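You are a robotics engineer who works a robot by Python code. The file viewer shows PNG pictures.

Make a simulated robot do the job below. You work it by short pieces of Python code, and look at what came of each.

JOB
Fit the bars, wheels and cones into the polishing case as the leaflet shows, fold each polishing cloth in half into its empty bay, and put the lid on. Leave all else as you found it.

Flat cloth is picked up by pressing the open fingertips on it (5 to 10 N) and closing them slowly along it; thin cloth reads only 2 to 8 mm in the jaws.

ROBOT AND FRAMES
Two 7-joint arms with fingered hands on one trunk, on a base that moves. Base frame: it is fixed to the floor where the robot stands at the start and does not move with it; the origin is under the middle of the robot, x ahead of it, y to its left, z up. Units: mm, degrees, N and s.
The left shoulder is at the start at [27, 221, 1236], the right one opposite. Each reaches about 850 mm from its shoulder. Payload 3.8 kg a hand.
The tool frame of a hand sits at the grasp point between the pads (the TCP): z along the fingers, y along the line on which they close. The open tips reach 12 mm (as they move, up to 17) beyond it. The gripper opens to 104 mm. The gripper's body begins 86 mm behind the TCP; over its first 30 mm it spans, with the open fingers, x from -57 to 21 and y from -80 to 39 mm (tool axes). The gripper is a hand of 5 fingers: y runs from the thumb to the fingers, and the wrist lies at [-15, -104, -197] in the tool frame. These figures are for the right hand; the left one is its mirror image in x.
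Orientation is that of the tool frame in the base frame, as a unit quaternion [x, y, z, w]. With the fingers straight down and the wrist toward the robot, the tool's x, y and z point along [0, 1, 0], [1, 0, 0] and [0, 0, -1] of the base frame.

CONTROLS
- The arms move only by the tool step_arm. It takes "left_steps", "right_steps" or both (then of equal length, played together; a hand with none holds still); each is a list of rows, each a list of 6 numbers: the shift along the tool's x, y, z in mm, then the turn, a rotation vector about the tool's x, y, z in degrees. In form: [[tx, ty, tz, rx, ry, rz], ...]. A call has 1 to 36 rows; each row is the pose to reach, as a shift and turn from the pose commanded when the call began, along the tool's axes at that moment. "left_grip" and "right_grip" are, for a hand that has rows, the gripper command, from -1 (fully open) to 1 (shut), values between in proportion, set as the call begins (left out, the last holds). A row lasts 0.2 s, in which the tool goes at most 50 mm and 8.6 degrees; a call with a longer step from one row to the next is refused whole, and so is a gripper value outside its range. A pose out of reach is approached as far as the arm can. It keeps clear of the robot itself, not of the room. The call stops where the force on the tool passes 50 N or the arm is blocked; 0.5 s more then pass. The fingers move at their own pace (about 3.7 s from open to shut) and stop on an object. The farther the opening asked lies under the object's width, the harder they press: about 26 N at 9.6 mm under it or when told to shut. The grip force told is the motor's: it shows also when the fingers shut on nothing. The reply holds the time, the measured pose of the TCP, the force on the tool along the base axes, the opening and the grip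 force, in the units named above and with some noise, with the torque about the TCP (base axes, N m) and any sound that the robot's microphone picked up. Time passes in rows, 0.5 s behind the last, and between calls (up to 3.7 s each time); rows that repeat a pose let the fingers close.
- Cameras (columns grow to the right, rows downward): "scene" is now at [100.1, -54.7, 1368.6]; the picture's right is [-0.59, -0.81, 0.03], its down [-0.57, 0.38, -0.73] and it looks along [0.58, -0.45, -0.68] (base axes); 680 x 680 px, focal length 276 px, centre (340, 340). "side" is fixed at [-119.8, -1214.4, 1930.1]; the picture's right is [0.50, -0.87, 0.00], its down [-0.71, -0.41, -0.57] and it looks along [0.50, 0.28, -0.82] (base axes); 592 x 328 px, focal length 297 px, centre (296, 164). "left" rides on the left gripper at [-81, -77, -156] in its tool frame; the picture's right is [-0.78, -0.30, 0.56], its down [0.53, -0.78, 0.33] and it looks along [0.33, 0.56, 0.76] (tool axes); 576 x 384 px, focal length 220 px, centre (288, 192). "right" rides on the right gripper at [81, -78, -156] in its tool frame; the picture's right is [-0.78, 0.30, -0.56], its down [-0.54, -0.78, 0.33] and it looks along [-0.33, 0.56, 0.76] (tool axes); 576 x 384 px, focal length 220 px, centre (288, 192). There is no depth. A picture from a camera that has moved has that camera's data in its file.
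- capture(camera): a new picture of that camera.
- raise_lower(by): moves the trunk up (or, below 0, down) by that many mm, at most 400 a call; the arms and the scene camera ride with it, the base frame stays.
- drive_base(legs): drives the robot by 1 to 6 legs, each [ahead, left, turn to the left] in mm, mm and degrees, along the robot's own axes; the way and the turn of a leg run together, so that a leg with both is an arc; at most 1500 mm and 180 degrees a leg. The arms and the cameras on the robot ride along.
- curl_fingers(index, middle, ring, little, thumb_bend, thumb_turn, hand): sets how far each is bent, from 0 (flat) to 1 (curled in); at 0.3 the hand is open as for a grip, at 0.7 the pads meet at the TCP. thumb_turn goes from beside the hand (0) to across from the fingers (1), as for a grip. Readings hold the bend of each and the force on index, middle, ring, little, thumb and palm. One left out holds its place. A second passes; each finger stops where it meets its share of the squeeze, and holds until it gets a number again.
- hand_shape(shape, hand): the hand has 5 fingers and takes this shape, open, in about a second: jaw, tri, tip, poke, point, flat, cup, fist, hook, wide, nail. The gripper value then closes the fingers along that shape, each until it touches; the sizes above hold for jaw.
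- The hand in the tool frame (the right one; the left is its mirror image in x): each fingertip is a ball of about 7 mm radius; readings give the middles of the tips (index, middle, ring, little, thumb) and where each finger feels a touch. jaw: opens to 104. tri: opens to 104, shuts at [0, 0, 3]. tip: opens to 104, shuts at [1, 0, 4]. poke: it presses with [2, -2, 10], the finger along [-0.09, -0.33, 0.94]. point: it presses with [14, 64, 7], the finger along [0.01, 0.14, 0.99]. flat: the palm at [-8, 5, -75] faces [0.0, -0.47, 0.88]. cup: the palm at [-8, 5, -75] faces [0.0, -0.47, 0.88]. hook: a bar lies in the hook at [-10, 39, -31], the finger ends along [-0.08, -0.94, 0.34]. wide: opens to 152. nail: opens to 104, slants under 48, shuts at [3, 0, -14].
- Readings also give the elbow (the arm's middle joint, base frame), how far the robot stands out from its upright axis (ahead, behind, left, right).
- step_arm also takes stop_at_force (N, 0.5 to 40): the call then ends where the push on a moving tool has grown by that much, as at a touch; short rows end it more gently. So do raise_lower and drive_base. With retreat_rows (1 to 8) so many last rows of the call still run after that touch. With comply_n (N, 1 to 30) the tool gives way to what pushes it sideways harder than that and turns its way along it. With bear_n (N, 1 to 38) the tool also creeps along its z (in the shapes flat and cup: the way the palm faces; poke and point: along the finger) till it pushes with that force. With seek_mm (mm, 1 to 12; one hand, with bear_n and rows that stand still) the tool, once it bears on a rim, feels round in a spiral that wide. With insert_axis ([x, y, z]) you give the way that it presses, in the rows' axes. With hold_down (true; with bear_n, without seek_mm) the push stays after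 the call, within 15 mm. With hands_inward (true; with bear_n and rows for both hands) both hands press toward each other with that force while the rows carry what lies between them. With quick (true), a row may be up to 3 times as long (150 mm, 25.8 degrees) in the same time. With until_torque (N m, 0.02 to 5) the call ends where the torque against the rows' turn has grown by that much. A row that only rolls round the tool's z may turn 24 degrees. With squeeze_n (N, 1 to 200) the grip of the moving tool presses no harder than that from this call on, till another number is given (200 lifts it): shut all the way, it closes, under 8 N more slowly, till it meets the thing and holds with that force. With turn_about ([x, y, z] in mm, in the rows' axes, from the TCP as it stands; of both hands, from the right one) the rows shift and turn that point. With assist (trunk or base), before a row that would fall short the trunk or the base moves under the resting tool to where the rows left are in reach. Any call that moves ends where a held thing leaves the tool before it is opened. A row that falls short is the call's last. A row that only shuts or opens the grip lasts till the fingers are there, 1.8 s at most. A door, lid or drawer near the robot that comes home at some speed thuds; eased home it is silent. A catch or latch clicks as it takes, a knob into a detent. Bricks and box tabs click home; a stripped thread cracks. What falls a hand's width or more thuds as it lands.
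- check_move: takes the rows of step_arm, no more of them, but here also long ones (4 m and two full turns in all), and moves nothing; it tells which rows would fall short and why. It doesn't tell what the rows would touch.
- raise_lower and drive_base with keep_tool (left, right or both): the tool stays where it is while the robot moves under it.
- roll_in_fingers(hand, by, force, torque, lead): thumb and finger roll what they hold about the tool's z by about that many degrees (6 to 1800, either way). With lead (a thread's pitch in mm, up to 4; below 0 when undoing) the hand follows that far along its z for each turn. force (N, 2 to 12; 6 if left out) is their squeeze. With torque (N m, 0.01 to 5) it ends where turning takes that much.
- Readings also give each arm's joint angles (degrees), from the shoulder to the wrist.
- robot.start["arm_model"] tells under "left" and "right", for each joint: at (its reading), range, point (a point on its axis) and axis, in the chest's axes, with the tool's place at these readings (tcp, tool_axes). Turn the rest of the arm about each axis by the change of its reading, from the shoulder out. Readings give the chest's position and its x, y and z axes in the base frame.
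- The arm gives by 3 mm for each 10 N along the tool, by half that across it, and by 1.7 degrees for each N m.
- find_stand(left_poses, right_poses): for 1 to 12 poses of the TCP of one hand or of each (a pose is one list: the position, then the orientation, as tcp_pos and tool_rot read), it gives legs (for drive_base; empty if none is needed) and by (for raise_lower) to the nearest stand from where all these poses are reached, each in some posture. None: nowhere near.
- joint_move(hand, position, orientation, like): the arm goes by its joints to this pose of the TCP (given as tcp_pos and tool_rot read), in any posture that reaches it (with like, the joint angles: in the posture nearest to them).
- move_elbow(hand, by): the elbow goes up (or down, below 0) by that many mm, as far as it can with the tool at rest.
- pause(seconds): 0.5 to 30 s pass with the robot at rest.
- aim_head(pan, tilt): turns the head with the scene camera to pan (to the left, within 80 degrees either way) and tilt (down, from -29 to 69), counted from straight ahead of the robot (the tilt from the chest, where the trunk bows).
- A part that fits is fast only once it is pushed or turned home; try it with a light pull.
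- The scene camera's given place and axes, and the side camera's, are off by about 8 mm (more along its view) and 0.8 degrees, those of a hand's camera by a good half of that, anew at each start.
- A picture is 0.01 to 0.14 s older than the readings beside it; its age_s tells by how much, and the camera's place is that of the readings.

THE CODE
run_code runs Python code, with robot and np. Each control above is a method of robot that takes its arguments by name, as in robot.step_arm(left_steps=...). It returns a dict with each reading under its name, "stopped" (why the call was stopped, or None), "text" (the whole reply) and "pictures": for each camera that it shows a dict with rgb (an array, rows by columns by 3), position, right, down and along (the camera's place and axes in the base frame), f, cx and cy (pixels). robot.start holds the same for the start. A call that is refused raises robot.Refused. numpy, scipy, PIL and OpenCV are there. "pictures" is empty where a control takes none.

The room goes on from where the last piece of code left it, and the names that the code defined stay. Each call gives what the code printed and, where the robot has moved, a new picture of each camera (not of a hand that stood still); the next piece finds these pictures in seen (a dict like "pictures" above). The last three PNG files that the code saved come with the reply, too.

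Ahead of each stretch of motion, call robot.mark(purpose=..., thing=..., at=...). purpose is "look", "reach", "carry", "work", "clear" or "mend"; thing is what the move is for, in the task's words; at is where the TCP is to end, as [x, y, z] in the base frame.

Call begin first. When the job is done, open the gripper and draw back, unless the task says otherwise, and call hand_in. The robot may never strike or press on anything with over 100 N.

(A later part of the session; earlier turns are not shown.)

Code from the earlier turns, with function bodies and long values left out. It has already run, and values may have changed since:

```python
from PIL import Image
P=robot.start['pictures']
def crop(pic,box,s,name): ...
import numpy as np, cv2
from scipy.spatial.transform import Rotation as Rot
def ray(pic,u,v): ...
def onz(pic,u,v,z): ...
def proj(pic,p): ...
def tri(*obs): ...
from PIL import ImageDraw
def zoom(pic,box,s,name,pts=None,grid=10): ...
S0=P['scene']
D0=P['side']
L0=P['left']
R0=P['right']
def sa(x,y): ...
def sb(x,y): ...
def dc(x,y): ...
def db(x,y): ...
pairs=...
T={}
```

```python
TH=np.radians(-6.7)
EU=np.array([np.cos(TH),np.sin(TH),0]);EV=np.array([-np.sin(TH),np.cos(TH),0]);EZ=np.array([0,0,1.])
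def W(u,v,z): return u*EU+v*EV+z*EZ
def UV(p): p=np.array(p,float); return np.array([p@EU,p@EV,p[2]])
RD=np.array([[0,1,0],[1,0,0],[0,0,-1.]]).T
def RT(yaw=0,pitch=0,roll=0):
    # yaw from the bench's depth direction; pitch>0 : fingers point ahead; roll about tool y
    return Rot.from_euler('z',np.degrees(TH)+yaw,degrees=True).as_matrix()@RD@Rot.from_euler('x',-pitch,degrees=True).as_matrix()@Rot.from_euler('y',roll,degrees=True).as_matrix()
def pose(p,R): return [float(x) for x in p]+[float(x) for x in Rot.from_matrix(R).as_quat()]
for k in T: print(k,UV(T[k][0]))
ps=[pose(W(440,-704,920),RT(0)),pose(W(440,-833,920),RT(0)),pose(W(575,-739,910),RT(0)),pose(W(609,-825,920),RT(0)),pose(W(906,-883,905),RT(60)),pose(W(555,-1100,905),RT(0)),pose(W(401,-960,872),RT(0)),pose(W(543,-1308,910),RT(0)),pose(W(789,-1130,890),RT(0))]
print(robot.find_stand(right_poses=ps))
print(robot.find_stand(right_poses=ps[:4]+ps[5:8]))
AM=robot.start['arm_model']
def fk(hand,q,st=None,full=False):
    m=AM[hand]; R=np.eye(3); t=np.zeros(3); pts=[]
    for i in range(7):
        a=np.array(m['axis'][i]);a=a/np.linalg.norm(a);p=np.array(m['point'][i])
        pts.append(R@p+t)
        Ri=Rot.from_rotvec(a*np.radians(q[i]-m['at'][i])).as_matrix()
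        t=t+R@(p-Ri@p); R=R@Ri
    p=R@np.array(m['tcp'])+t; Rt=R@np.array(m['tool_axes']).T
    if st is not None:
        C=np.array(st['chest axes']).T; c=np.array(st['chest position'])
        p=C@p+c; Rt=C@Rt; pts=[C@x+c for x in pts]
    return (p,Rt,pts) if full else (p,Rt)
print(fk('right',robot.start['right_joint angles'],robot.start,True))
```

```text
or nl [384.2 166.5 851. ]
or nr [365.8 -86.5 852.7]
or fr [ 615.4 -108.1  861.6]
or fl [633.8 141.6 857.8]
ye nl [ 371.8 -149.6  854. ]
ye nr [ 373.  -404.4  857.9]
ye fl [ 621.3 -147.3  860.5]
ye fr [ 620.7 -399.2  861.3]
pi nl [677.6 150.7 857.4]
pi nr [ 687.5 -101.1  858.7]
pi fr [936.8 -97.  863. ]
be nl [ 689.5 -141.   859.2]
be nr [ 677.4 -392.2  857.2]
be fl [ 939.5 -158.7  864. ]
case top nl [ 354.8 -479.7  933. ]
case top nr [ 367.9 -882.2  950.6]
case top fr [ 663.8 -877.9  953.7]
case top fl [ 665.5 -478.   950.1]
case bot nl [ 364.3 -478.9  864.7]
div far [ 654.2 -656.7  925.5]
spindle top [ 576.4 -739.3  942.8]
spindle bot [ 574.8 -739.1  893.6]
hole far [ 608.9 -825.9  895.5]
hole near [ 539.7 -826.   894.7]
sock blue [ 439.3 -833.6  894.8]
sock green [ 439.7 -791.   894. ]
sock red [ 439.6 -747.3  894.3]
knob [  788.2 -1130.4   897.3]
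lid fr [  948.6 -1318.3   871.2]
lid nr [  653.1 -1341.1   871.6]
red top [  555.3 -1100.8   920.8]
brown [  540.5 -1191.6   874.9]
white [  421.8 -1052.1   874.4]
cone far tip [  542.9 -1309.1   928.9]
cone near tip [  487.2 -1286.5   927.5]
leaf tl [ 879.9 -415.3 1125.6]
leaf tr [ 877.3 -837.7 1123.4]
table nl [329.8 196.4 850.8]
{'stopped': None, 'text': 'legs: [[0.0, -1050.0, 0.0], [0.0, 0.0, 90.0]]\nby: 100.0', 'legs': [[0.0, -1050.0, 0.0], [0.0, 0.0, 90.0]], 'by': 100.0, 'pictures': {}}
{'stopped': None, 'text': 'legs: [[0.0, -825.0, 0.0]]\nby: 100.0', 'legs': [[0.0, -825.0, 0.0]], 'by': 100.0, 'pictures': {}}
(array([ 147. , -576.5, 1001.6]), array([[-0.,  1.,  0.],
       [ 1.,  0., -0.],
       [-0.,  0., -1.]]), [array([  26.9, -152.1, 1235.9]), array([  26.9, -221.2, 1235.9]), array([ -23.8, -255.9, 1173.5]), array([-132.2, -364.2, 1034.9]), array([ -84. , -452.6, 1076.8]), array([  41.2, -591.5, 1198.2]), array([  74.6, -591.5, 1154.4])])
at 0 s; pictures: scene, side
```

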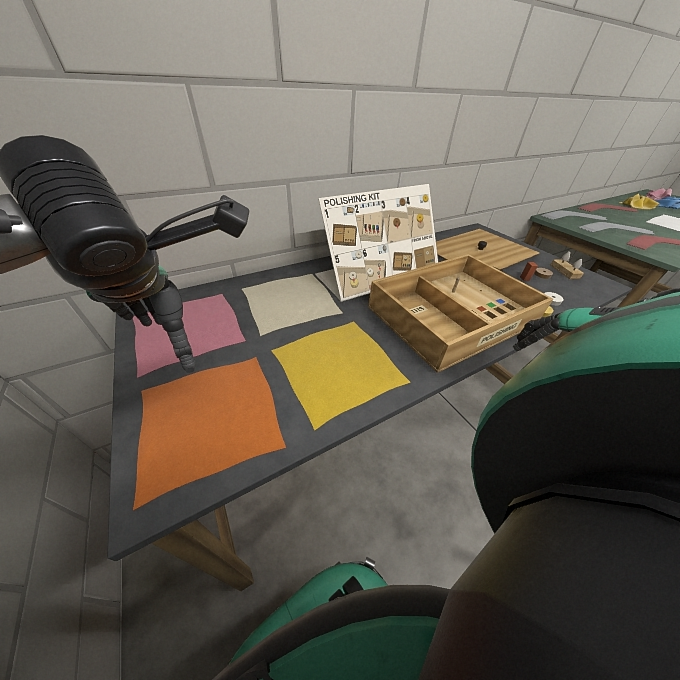

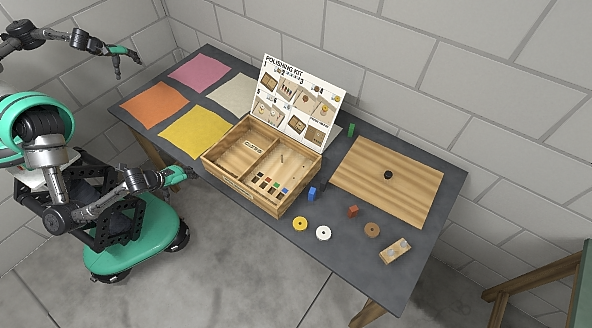

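```python
from scipy.optimize import least_squares
def ik(hand,p,R,st,q0,w=0.02):
    m=AM[hand]; lo=np.array([r[0] for r in m['range']])+3; hi=np.array([r[1] for r in m['range']])-3
    q0=np.clip(np.array(q0,float),lo+.1,hi-.1)
    def f(q):
        pp,RR=fk(hand,q,st)
        return np.r_[pp-p, np.degrees(Rot.from_matrix(RR@R.T).as_rotvec())*3, w*(q-q0)]
    r=least_squares(f,q0,bounds=(lo,hi),max_nfev=60)
    return r.x,np.linalg.norm(r.fun[:3]),np.linalg.norm(r.fun[3:6])/3
def stand(u,v,yaw=0,dz=0):
    Rz=Rot.from_euler('z',np.degrees(TH)+yaw,degrees=True).as_matrix()
    C=np.array(robot.start['chest axes']).T
    return {'chest axes':(Rz@C).T,'chest position':W(u,v,0)+Rz@np.array([-12.9,0,1238.+dz])}
tg={'sockK':(440,-704,920,0),'sockB':(440,-833,920,0),'spin':(575,-739,910,0),'hole':(609,-825,920,0),'green':(906,-883,905,50),'red':(555,-1100,905,-60),'yel':(401,-960,872,0),'cone':(543,-1308,910,0),'knob':(789,-1130,890,0),'lidon':(515,-679,980,0)}
for S in [(0,-720,0),(80,-720,0),(150,-700,0),(60,-780,15)]:
    st=stand(*S); print(S)
    for k,(u,v,z,yw) in tg.items():
        q,e,a=ik('right',W(u,v,z),RT(yw),st,[10,35,20,90,60,-70,-40])
        print('  ',k,q,round(e,1),round(a,1),UV(fk('right',q,st,True)[2][3]))
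print(robot.find_stand(right_poses=[pose(W(906,-883,905),RT(50))])['text'])
print(robot.find_stand(left_poses=[pose(W(906,50,865),RT(0))])['text'])
print(robot.find_stand(left_poses=[pose(W(860,30,865),RT(0))],right_poses=[pose(W(860,-200,865),RT(0))])['text'])
```

```text
(0, -720, 0)
   sockK [ 13.7  -7.2 -35.1 111.7 -20.5 -92.6  29. ] 0.0 0.0 [ 102.1 -887.3  957.3]
   sockB [  7.1   4.1 -18.8 124.3  -7.  -91.5  17.8] 0.0 0.0 [  73.9 -951.9  946.4]
   spin [ 32.3  -8.6 -22.7  84.8 -11.1 -80.7  23.5] 0.0 0.0 [ 189.5 -886.1  997.7]
   hole [ 37.4   3.9 -20.8  83.6   2.6 -79.5  20.6] 0.1 0.0 [ 213.4 -950.  1009.4]
   green [ 75.8   4.3 -50.9  10.9  81.  -26.6 -61. ] 123.4 29.5 [ 311.9 -940.1 1165.4]
   red [ 29.6  13.8  -0.5  88.  -17.7 -93.   52.3] 0.0 0.0 [  178.7 -1010.    994.3]
   yel [ -9.7   9.3   3.3 129.7   8.6 -79.6   3.5] 0.0 0.0 [  -9.6 -989.7  948.8]
   cone [ 35.8  42.9  11.3  55.7  47.1 -68.5 -32.6] 0.0 0.0 [  164.  -1144.   1074.2]
   knob [ 72.3  18.2 -22.6  11.   38.2 -31.7 -18.5] 47.0 12.4 [  298.9 -1021.4  1160.2]
   lidon [ 32.9 -12.4 -31.9  95.9 -14.5 -95.9  29.6] 0.0 0.0 [ 187.9 -863.  1003.1]
(80, -720, 0)
   sockK [  2.4  -3.4 -43.  125.1 -27.1 -96.3  31.7] 0.0 0.0 [ 123.6 -903.3  945.3]
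   sockB [ -7.2   6.8 -22.3 139.2 -11.9 -92.3  19.6] 0.0 0.0 [  80.4 -964.2  944.5]
   spin [ 18.9  -6.2 -27.1 104.2 -14.9 -87.5  24.4] 0.0 0.0 [ 209.7 -895.8  964.7]
   hole [ 22.    0.8 -17.1 104.6  -4.6 -86.8  16.8] 0.0 0.0 [ 227.1 -936.3  968.2]
   green [ 76.    5.  -46.1  11.   76.7 -37.1 -60.8] 68.0 20.3 [ 392.5 -945.1 1168. ]
   red [ 14.8  11.6   5.4 108.2 -19.2 -97.5  47.9] 0.0 0.0 [  192.3 -1002.4   961.8]
   yel [-25.    2.9   7.8 141.    9.3 -77.3  -2.8] 7.7 1.5 [  -5.9 -959.9  965.6]
   cone [ 11.9  44.4  25.8  77.2  52.9 -72.8 -28.7] 0.0 0.0 [  163.  -1154.6  1042.5]
   knob [ 72.5  20.1 -11.4  11.2  32.5 -45.2 -24.5] 3.7 1.2 [  375.6 -1035.6  1164.7]
   lidon [  22.7   -9.7  -39.1  112.3  -19.  -103.4   31.7] 0.0 0.0 [ 222.7 -873.3  974.8]
(150, -700, 0)
   sockK [ -9.3   2.8 -48.7 137.3 -33.7 -96.8  33.3] 0.0 0.0 [ 131.9 -913.   946. ]
   sockB [-13.8  -1.9 -24.  141.  -24.  -98.5  11.7] 30.5 9.6 [ 116.7 -899.2  949.5]
   spin [  7.   -1.9 -29.6 120.3 -17.2 -91.1  24.2] 0.0 0.0 [ 220.9 -896.6  946.7]
   hole [  9.8   4.5 -16.6 121.1  -4.6 -90.6  16.5] 0.0 0.0 [ 238.  -935.5  949.2]
   green [ 76.3   7.4 -41.8  11.   74.3 -49.2 -62.4] 29.6 10.5 [ 462.7 -938.9 1171.3]
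   red [  2.8   8.2  13.7 122.  -18.7 -97.1  41.4] 0.0 0.0 [ 202.9 -969.6  947.6]
   yel [-32.5  -4.3  24.  141.   30.  -77.2 -20.2] 35.1 9.3 [  27.9 -910.9  983.3]
   cone [ -0.8  41.5  40.3  85.3  55.8 -77.  -33.4] 0.0 0.0 [  184.6 -1128.6  1028.5]
   knob [ 44.2  25.9   1.5  56.5  28.7 -64.6 -16.8] 0.0 0.0 [  370.9 -1049.1  1056.7]
   lidon [  45.    18.2  -63.9  127.1   13.  -112.    69.7] 0.1 0.0 [ 376.3 -987.1 1030.8]
(60, -780, 15)
   sockK [   5.3   -3.4  -38.6  122.8  -30.9 -100.4   40.6] 0.0 0.0 [ 165.4 -943.3  946.4]
   sockB [ -9.8   5.9 -20.4 141.  -20.2 -95.1  28.9] 0.0 0.0 [  110.1 -1015.9   945.7]
   spin [ 18.8  -2.7 -21.4 105.9 -18.2 -90.6  32. ] 0.0 0.0 [ 237.1 -935.6  962.5]
   hole [ 18.5   4.6 -10.8 109.4  -8.3 -89.9  23.9] 0.0 0.0 [ 248.4 -976.9  962. ]
   green [ 74.4  14.4 -20.3  11.   54.5 -42.6 -58. ] 47.5 15.2 [ 428.9 -974.8 1169.2]
   red [   5.7   10.5   15.7  117.7  -22.5 -102.1   51.4] 0.0 0.0 [  197.5 -1035.3   951.6]
   yel [-25.6  -8.7  10.8 141.   -2.3 -79.7   0. ] 30.5 5.7 [  22.4 -978.5  968.5]
   cone [ -7.7  33.8  52.4  94.3  47.5 -78.6 -25. ] 0.0 0.0 [  165.1 -1169.1  1007.1]
   knob [ 44.   31.8   5.1  52.1  25.5 -61.6  -8.8] 0.0 0.0 [  360.4 -1090.   1067.7]
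   lidon [  24.5   -7.4  -33.   111.1  -22.7 -106.1   38. ] 0.0 0.0 [ 251.8 -901.5  976.8]
legs: [[75.0, -825.0, 0.0], [0.0, 0.0, 30.0]]
by: -100.0
legs: [[150.0, -150.0, 0.0], [0.0, 0.0, -30.0]]
by: -100.0
legs: [[150.0, -150.0, 0.0]]
by: -100.0
at 0 s; pictures: scene, side
```

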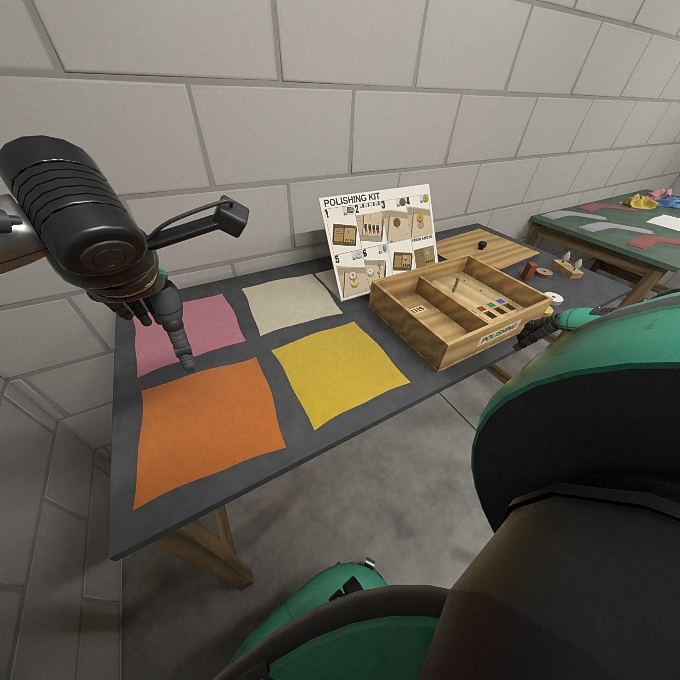

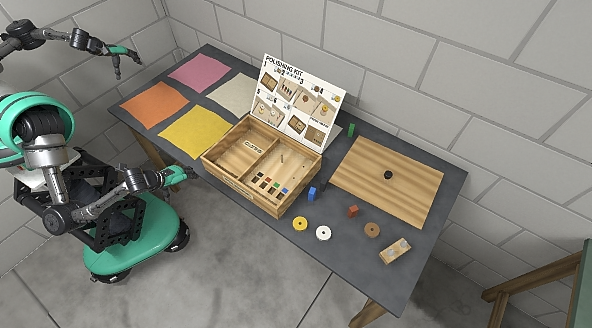

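```python
from scipy.spatial.transform import Slerp
ST=dict(robot.start); LOG=[]
def upd(r,show=True):
    global ST
    ST.update({k:v for k,v in r.items() if k!='pictures'}); LOG.append(r)
    if show: rep(r)
    return r
def cur(h): return np.array(ST[h+'_tcp_pos'],float),Rot.from_quat(ST[h+'_tool_rot']).as_matrix()
def ypr(R):
    M=(Rot.from_euler('z',np.degrees(TH),degrees=True).as_matrix()).T@R@RD.T
    e=Rot.from_matrix(M).as_euler('ZYX',degrees=True); return np.array([e[0],-e[1],-e[2]])
def rep(r):
    print('t',r.get('clock'),'stopped:',r.get('stopped'))
    for h in ('left','right'):
        if h+'_tcp_pos' in r:
            print(' ',h,'uvz',UV(r[h+'_tcp_pos']),'ypr',ypr(Rot.from_quat(r[h+'_tool_rot']).as_matrix()),'F',UV(r[h+'_ft_force']),'gap',r[h+'_finger_gap'],'gf',r[h+'_gripper_force'],'ff',r.get(h+'_finger forces'),'q',np.round(r[h+'_joint angles']).astype(int))
    known=set(robot.start.keys())
    ex={k:v for k,v in r.items() if k not in known}
    if ex: print('  extra',ex)
def dense(p0,R0,wps,blend):
    P=[p0]+[np.array(w[0],float) for w in wps]; Rs=[R0]+[w[1] for w in wps]
    n=len(P); sl=Slerp(np.arange(n),Rot.from_matrix(np.array(Rs)))
    L=[max(np.linalg.norm(P[i+1]-P[i]),1e-6) for i in range(n-1)]
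    pts=[];ss=[]
    def lin(s): i=min(int(s),n-2); return P[i]+(P[i+1]-P[i])*(s-i)
    s=0.
    for i in range(1,n):
        if i<n-1:
            a=min(blend/L[i-1],.5);b=min(blend/L[i],.5)
        else: a=b=0
        for x in np.linspace(s,i-a,40): pts.append(lin(x));ss.append(x)
        if i<n-1:
            A,B,C=lin(i-a),P[i],lin(i+b)
            for t in np.linspace(0,1,30):
                pts.append((1-t)**2*A+2*t*(1-t)*B+t*t*C); ss.append((1-t)**2*(i-a)+2*t*(1-t)*i+t*t*(i+b))
            s=i+b
    return np.array(pts),sl(np.clip(ss,0,n-1))
def path(h,wps,v=40,w=7,blend=40,n=None,ramp=2.,start=None):
    p0,R0=start or cur(h)
    pts,Rs=dense(p0,R0,wps,blend)
    dl=np.linalg.norm(np.diff(pts,axis=0),axis=1); da=np.degrees((Rs[:-1].inv()*Rs[1:]).magnitude())
    c=np.r_[0,np.cumsum(np.maximum(dl/v,da/w)+1e-9)]
    need=max(int(np.ceil(c[-1]+min(ramp,np.sqrt(c[-1]*ramp)))),1)
    N=n or need
    t=np.linspace(0,N,400); r=min(ramp,N/2); vel=np.minimum(1,np.minimum(t,N-t)/r); s=np.cumsum(vel); s=(s-s[0])/(s[-1]-s[0])*c[-1]
    sk=np.interp(np.arange(1,N+1),t,s)
    sl=Slerp(c,Rs)
    return [(np.array([np.interp(x,c,pts[:,j]) for j in range(3)]),sl(min(x,c[-1])).as_matrix()) for x in sk]
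def rows(h,ps):
    p0,R0=cur(h)
    return [[float(x) for x in np.r_[R0.T@(p-p0),np.degrees(Rot.from_matrix(R0.T@R).as_rotvec())]] for p,R in ps]
def mk(left=None,right=None,hold=0,**k):
    H={h:w for h,w in (('left',left),('right',right)) if w is not None}
    N=k.pop('n',None) or max(len(path(h,w,**k)) for h,w in H.items())
    out={}
    for h,w in H.items():
        rr=rows(h,path(h,w,n=N,**k)); out[h+'_steps']=rr+[rr[-1]]*hold
    return out
def chk(a):
    r=robot.check_move(**a); print(len(list(a.values())[0]),'rows:',r['text']); return r
def go(left=None,right=None,hold=0,v=40,w=7,blend=40,n=None,show=True,**kw):
    a=mk(left,right,hold,v=v,w=w,blend=blend,n=n)
    return upd(robot.step_arm(**a,**kw),show)
def G(gap): return float(np.clip(1-2*gap/104,-1,1))
def base():
    x,y,h=ST['robot x, y, heading']; return np.r_[UV([x,y,0])[:2],h-np.degrees(TH)]
def leg(u,v,yaw,frm=None):
    b=base() if frm is None else frm; d=np.array([u-b[0],v-b[1]]); th=np.radians(yaw-b[2]); a=np.radians(b[2])+th/2
    d=np.array([[np.cos(a),np.sin(a)],[-np.sin(a),np.cos(a)]])@d/np.sinc(th/2/np.pi)
    return [float(d[0]),float(d[1]),float(yaw-b[2])]
def mark(purpose,thing,at): robot.mark(purpose=purpose,thing=thing,at=[float(x) for x in at])
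for S in [(130,-720,25),(130,-780,25),(140,-760,20),(120,-800,30)]:
    st=stand(*S); print(S)
    for yw in (30,50,70,90):
        q,e,a=ik('right',W(906,-883,905),RT(yw),st,[10,35,20,90,60,-70,-40])
        print('  ',yw,q,round(e,1),round(a,1),UV(fk('right',q,st,True)[2][3]))
print(leg(130,-780,25))
zoom(D0,(340,115,362,145),30,'a.png',grid=2)
```

```text
(130, -720, 25)
   30 [ 49.8  30.5   1.9  47.4  36.5 -65.  -29.2] 0.0 0.0 [ 494.3 -958.1 1084.2]
   50 [ 65.7  30.7   1.3  21.6  44.3 -67.  -61.1] 0.1 0.0 [ 524.9 -944.5 1145.6]
   70 [ 72.6  32.7 -16.5  11.   63.8 -69.4 -82.7] 12.6 5.2 [ 532.8 -942.3 1173.7]
   90 [ 73.8  33.5 -27.   11.   73.2 -75.2 -98.8] 25.9 10.9 [ 533.5 -940.9 1176.5]
(130, -780, 25)
   30 [ 51.6  25.2  -0.7  47.9  31.2 -64.1 -23.5] 0.0 0.0 [ 496.9 -989.4 1081.9]
   50 [ 64.   25.7  -0.7  26.7  42.1 -65.8 -53.9] 0.1 0.0 [ 522.4 -980.3 1132.6]
   70 [ 73.3  26.7  -8.6  11.   53.5 -67.6 -78.7] 11.0 4.5 [ 534.5 -975.5 1173.3]
   90 [ 74.   27.3 -14.8  11.   59.9 -73.8 -95.2] 24.5 10.2 [ 535.1 -975.2 1175.7]
(140, -760, 20)
   30 [ 55.1  21.4  -2.9  43.9  31.  -63.2 -26.3] 0.0 0.0 [ 495.2 -977.8 1090.5]
   50 [ 72.8  21.1  -1.5  12.9  40.5 -61.7 -60.2] 0.5 0.2 [ 526.4 -965.7 1167.8]
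   70 [ 74.   22.6  -8.2  11.   51.7 -67.1 -79.6] 13.9 5.6 [ 527.5 -969.3 1173.4]
   90 [ 74.6  22.9 -11.9  11.   55.4 -73.6 -96.3] 27.4 11.4 [ 528.1 -968.9 1176. ]
(120, -800, 30)
   30 [ 48.2  28.9   1.7  51.   31.7 -64.6 -21.1] 0.0 0.0 [  498.9 -1000.1  1075.8]
   50 [ 58.8  30.    0.9  33.2  43.3 -67.  -50.4] 0.0 0.0 [ 521.8 -992.  1116.9]
   70 [ 72.6  31.4 -13.8  11.   60.2 -67.6 -77.5] 8.6 3.5 [ 540.6 -980.8 1173.1]
   90 [ 73.6  32.6 -26.5  11.1  72.9 -73.3 -94. ] 22.1 9.3 [ 541.1 -980.8 1175.3]
[-89.26884223900863, -788.6415505876699, 18.2]
at 0 s; pictures: a.png
```

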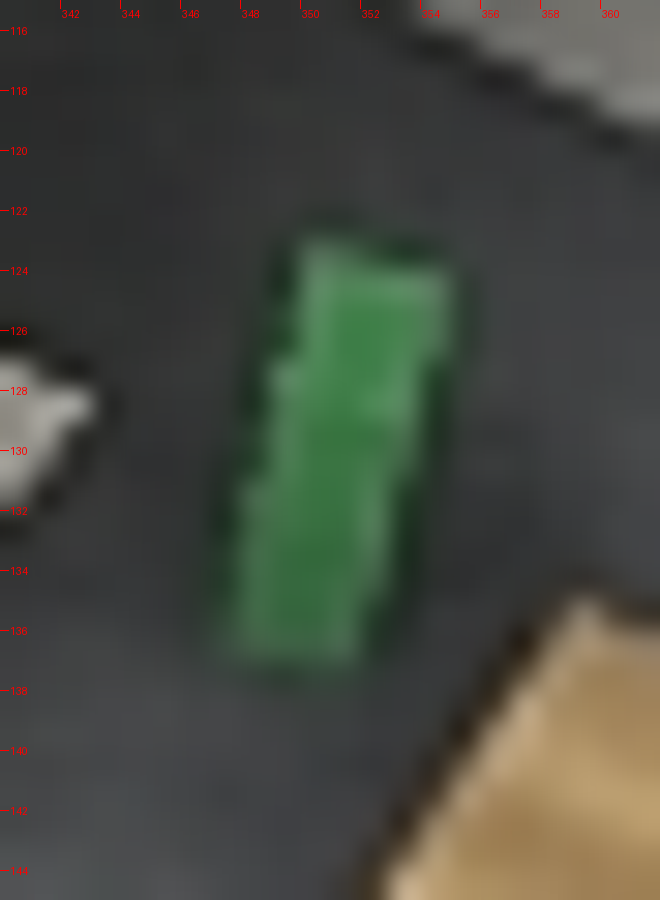

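```python
mark('reach','green bar',W(500,-1240,1001))
r=upd(robot.drive_base(legs=[leg(130,-780,25)]))
print(base())
r=upd(robot.aim_head(pan=-38,tilt=48))
```

```text
t 5.9 stopped: None
  left uvz [ 569.  -636.5 1096.4] ypr [25.1  0.4  0.1] F [ 0.1 -0.1  0. ] gap 103.7 gf 0.0 ff [0.0, 0.0, 0.0, 0.0, 0.0, 0.1] q [ 92  20 -79 108  54 -97  82]
  right uvz [  516.7 -1249.1  1001.9] ypr [25.8  0.5  0.2] F [-0.   0.1  0.3] gap 103.7 gf 0.1 ff [0.0, 0.0, 0.0, 0.0, 0.0, 0.0] q [-36  23  84 118  79 -95 -39]
[ 137.8 -796.3   25.4]
t 7.0 stopped: None
  left uvz [ 569.2 -637.3 1096.4] ypr [25.1  0.4  0.1] F [ 0.1  0.  -0.1] gap 103.7 gf 0.1 ff [0.0, 0.0, 0.0, 0.0, 0.0, 0.1] q [ 92  20 -79 108  54 -97  82]
  right uvz [  516.7 -1250.   1001.3] ypr [25.8  0.5  0.2] F [-0.   0.3  0.1] gap 103.7 gf 0.1 ff [0.1, 0.0, 0.0, 0.1, 0.1, 0.0] q [-36  23  84 118  79 -95 -39]
at 7 s; pictures: scene, right, left, side
```

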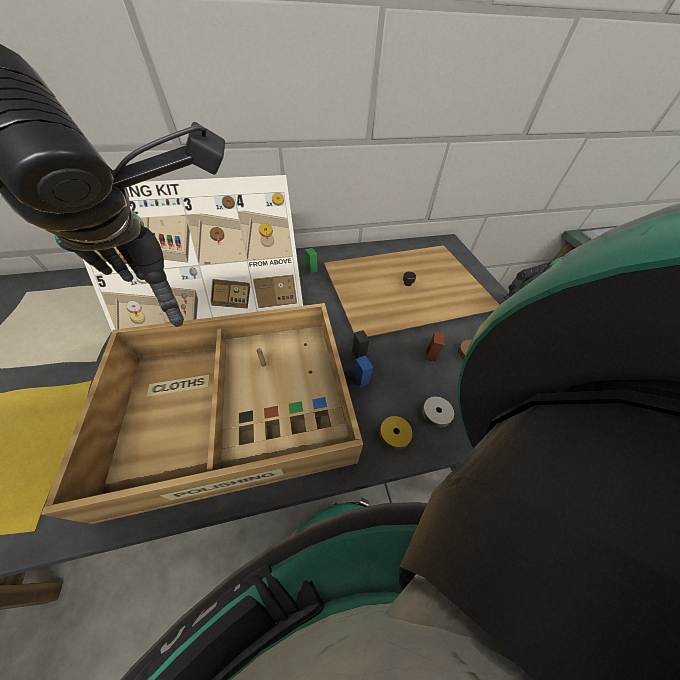

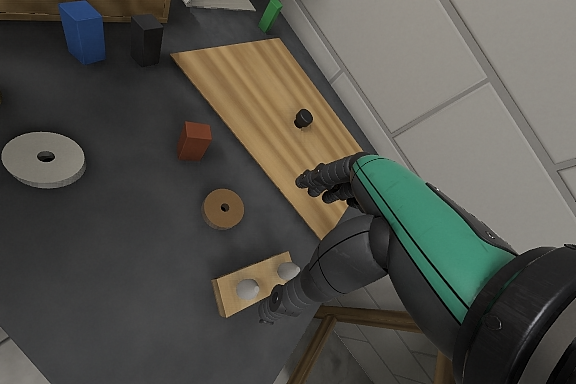

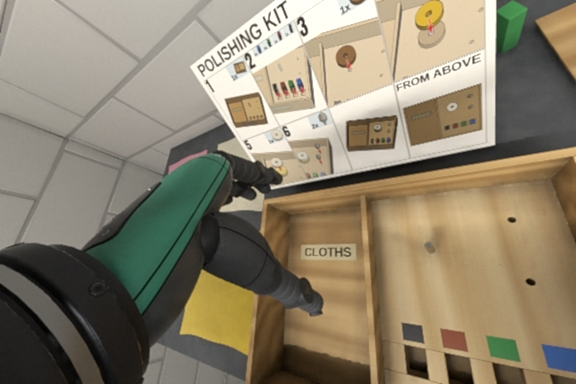

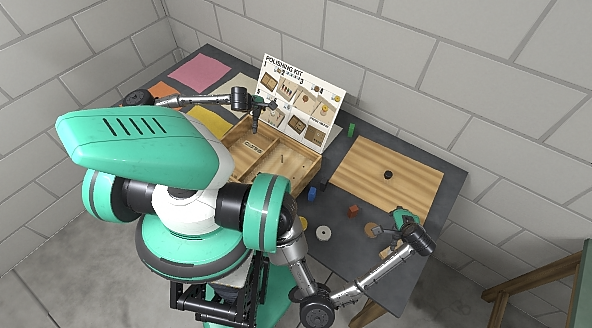

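```python
def cap(cam,n=4):
    ps=[robot.capture(camera=cam)['pictures'][cam] for _ in range(n)]
    o=dict(ps[0]); o['rgb']=np.mean([p['rgb'].astype(float) for p in ps],0).round().astype(np.uint8)
    for k in ('position','right','down','along'): o[k]=np.mean([p[k] for p in ps],0)
    o['cam']=cam; o['sd']=np.std([p['position'] for p in ps],0)
    return o
S1=cap('scene',6);R1=cap('right',6);L1=cap('left',6);D1=cap('side',6)
print(S1['sd'],R1['sd'],L1['sd'], robot.capture(camera='right').keys())
zoom(S1,(200,290,480,480),5,'a.png')
zoom(L1,(180,0,576,200),3.5,'b.png',grid=20)
zoom(R1,(0,0,340,330),3.5,'c.png',grid=20)
```

```text
[0. 0. 0.] [0. 0. 0.] [0. 0. 0.] dict_keys(['stopped', 'text', 'taken', 'pictures'])
at 7 s; pictures: a.png, b.png, c.png
```

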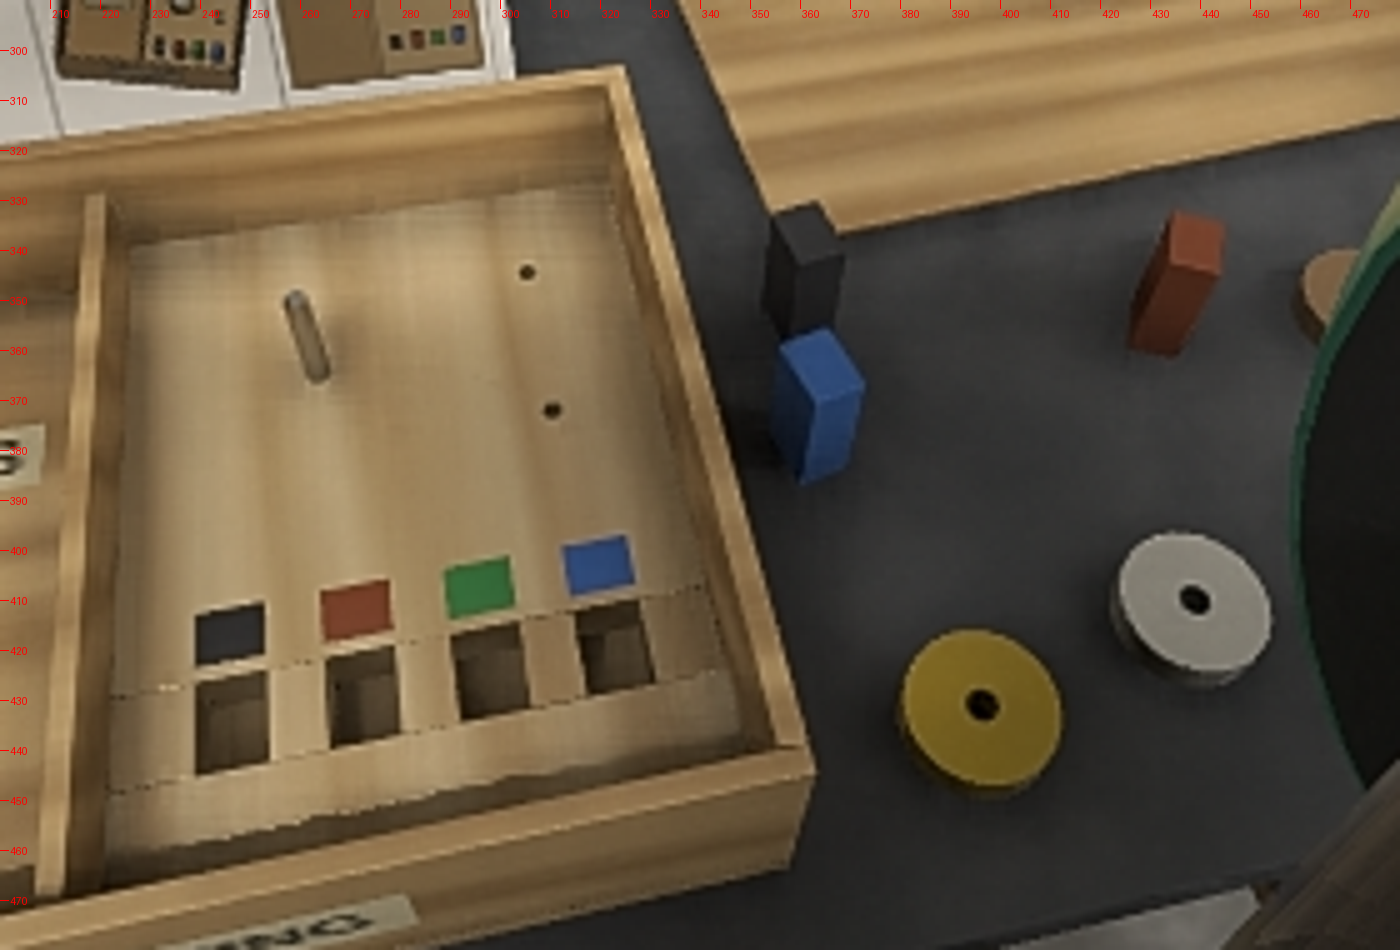

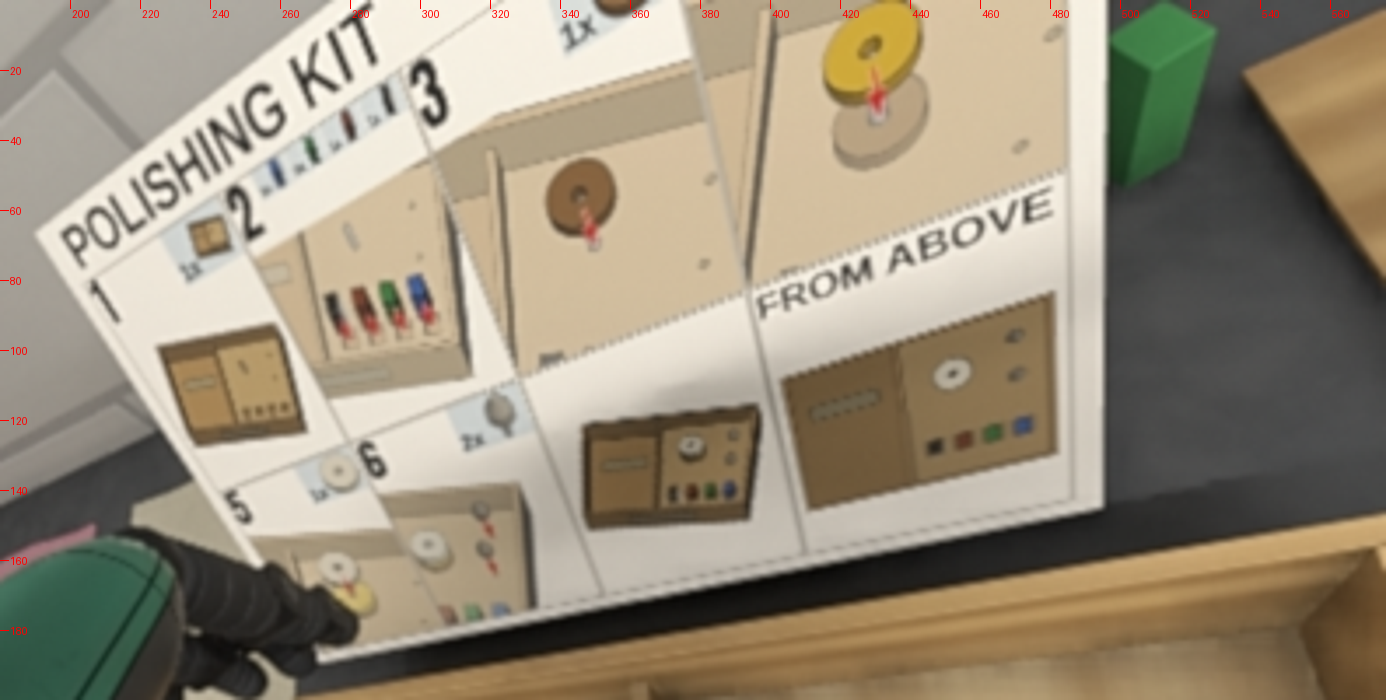

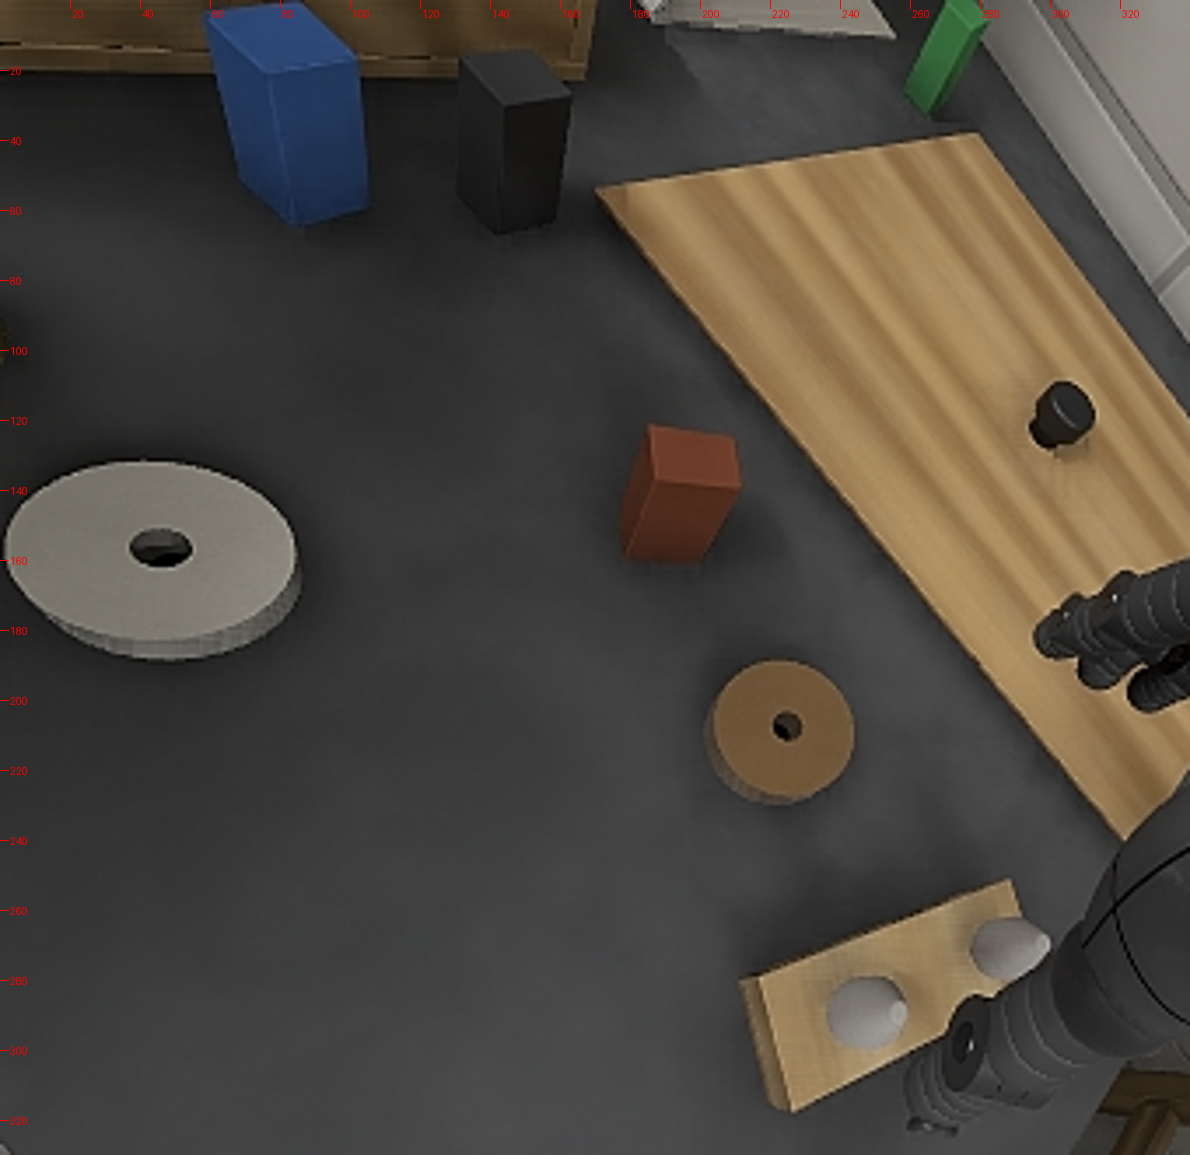

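```python
zoom(L1,(350,140,576,384),5,'a.png',grid=20)
zoom(S1,(270,160,520,320),5,'b.png',grid=10)
zoom(S1,(30,300,250,540),5,'c.png',grid=10)
```

```text
at 7 s; pictures: a.png, b.png, c.png
```

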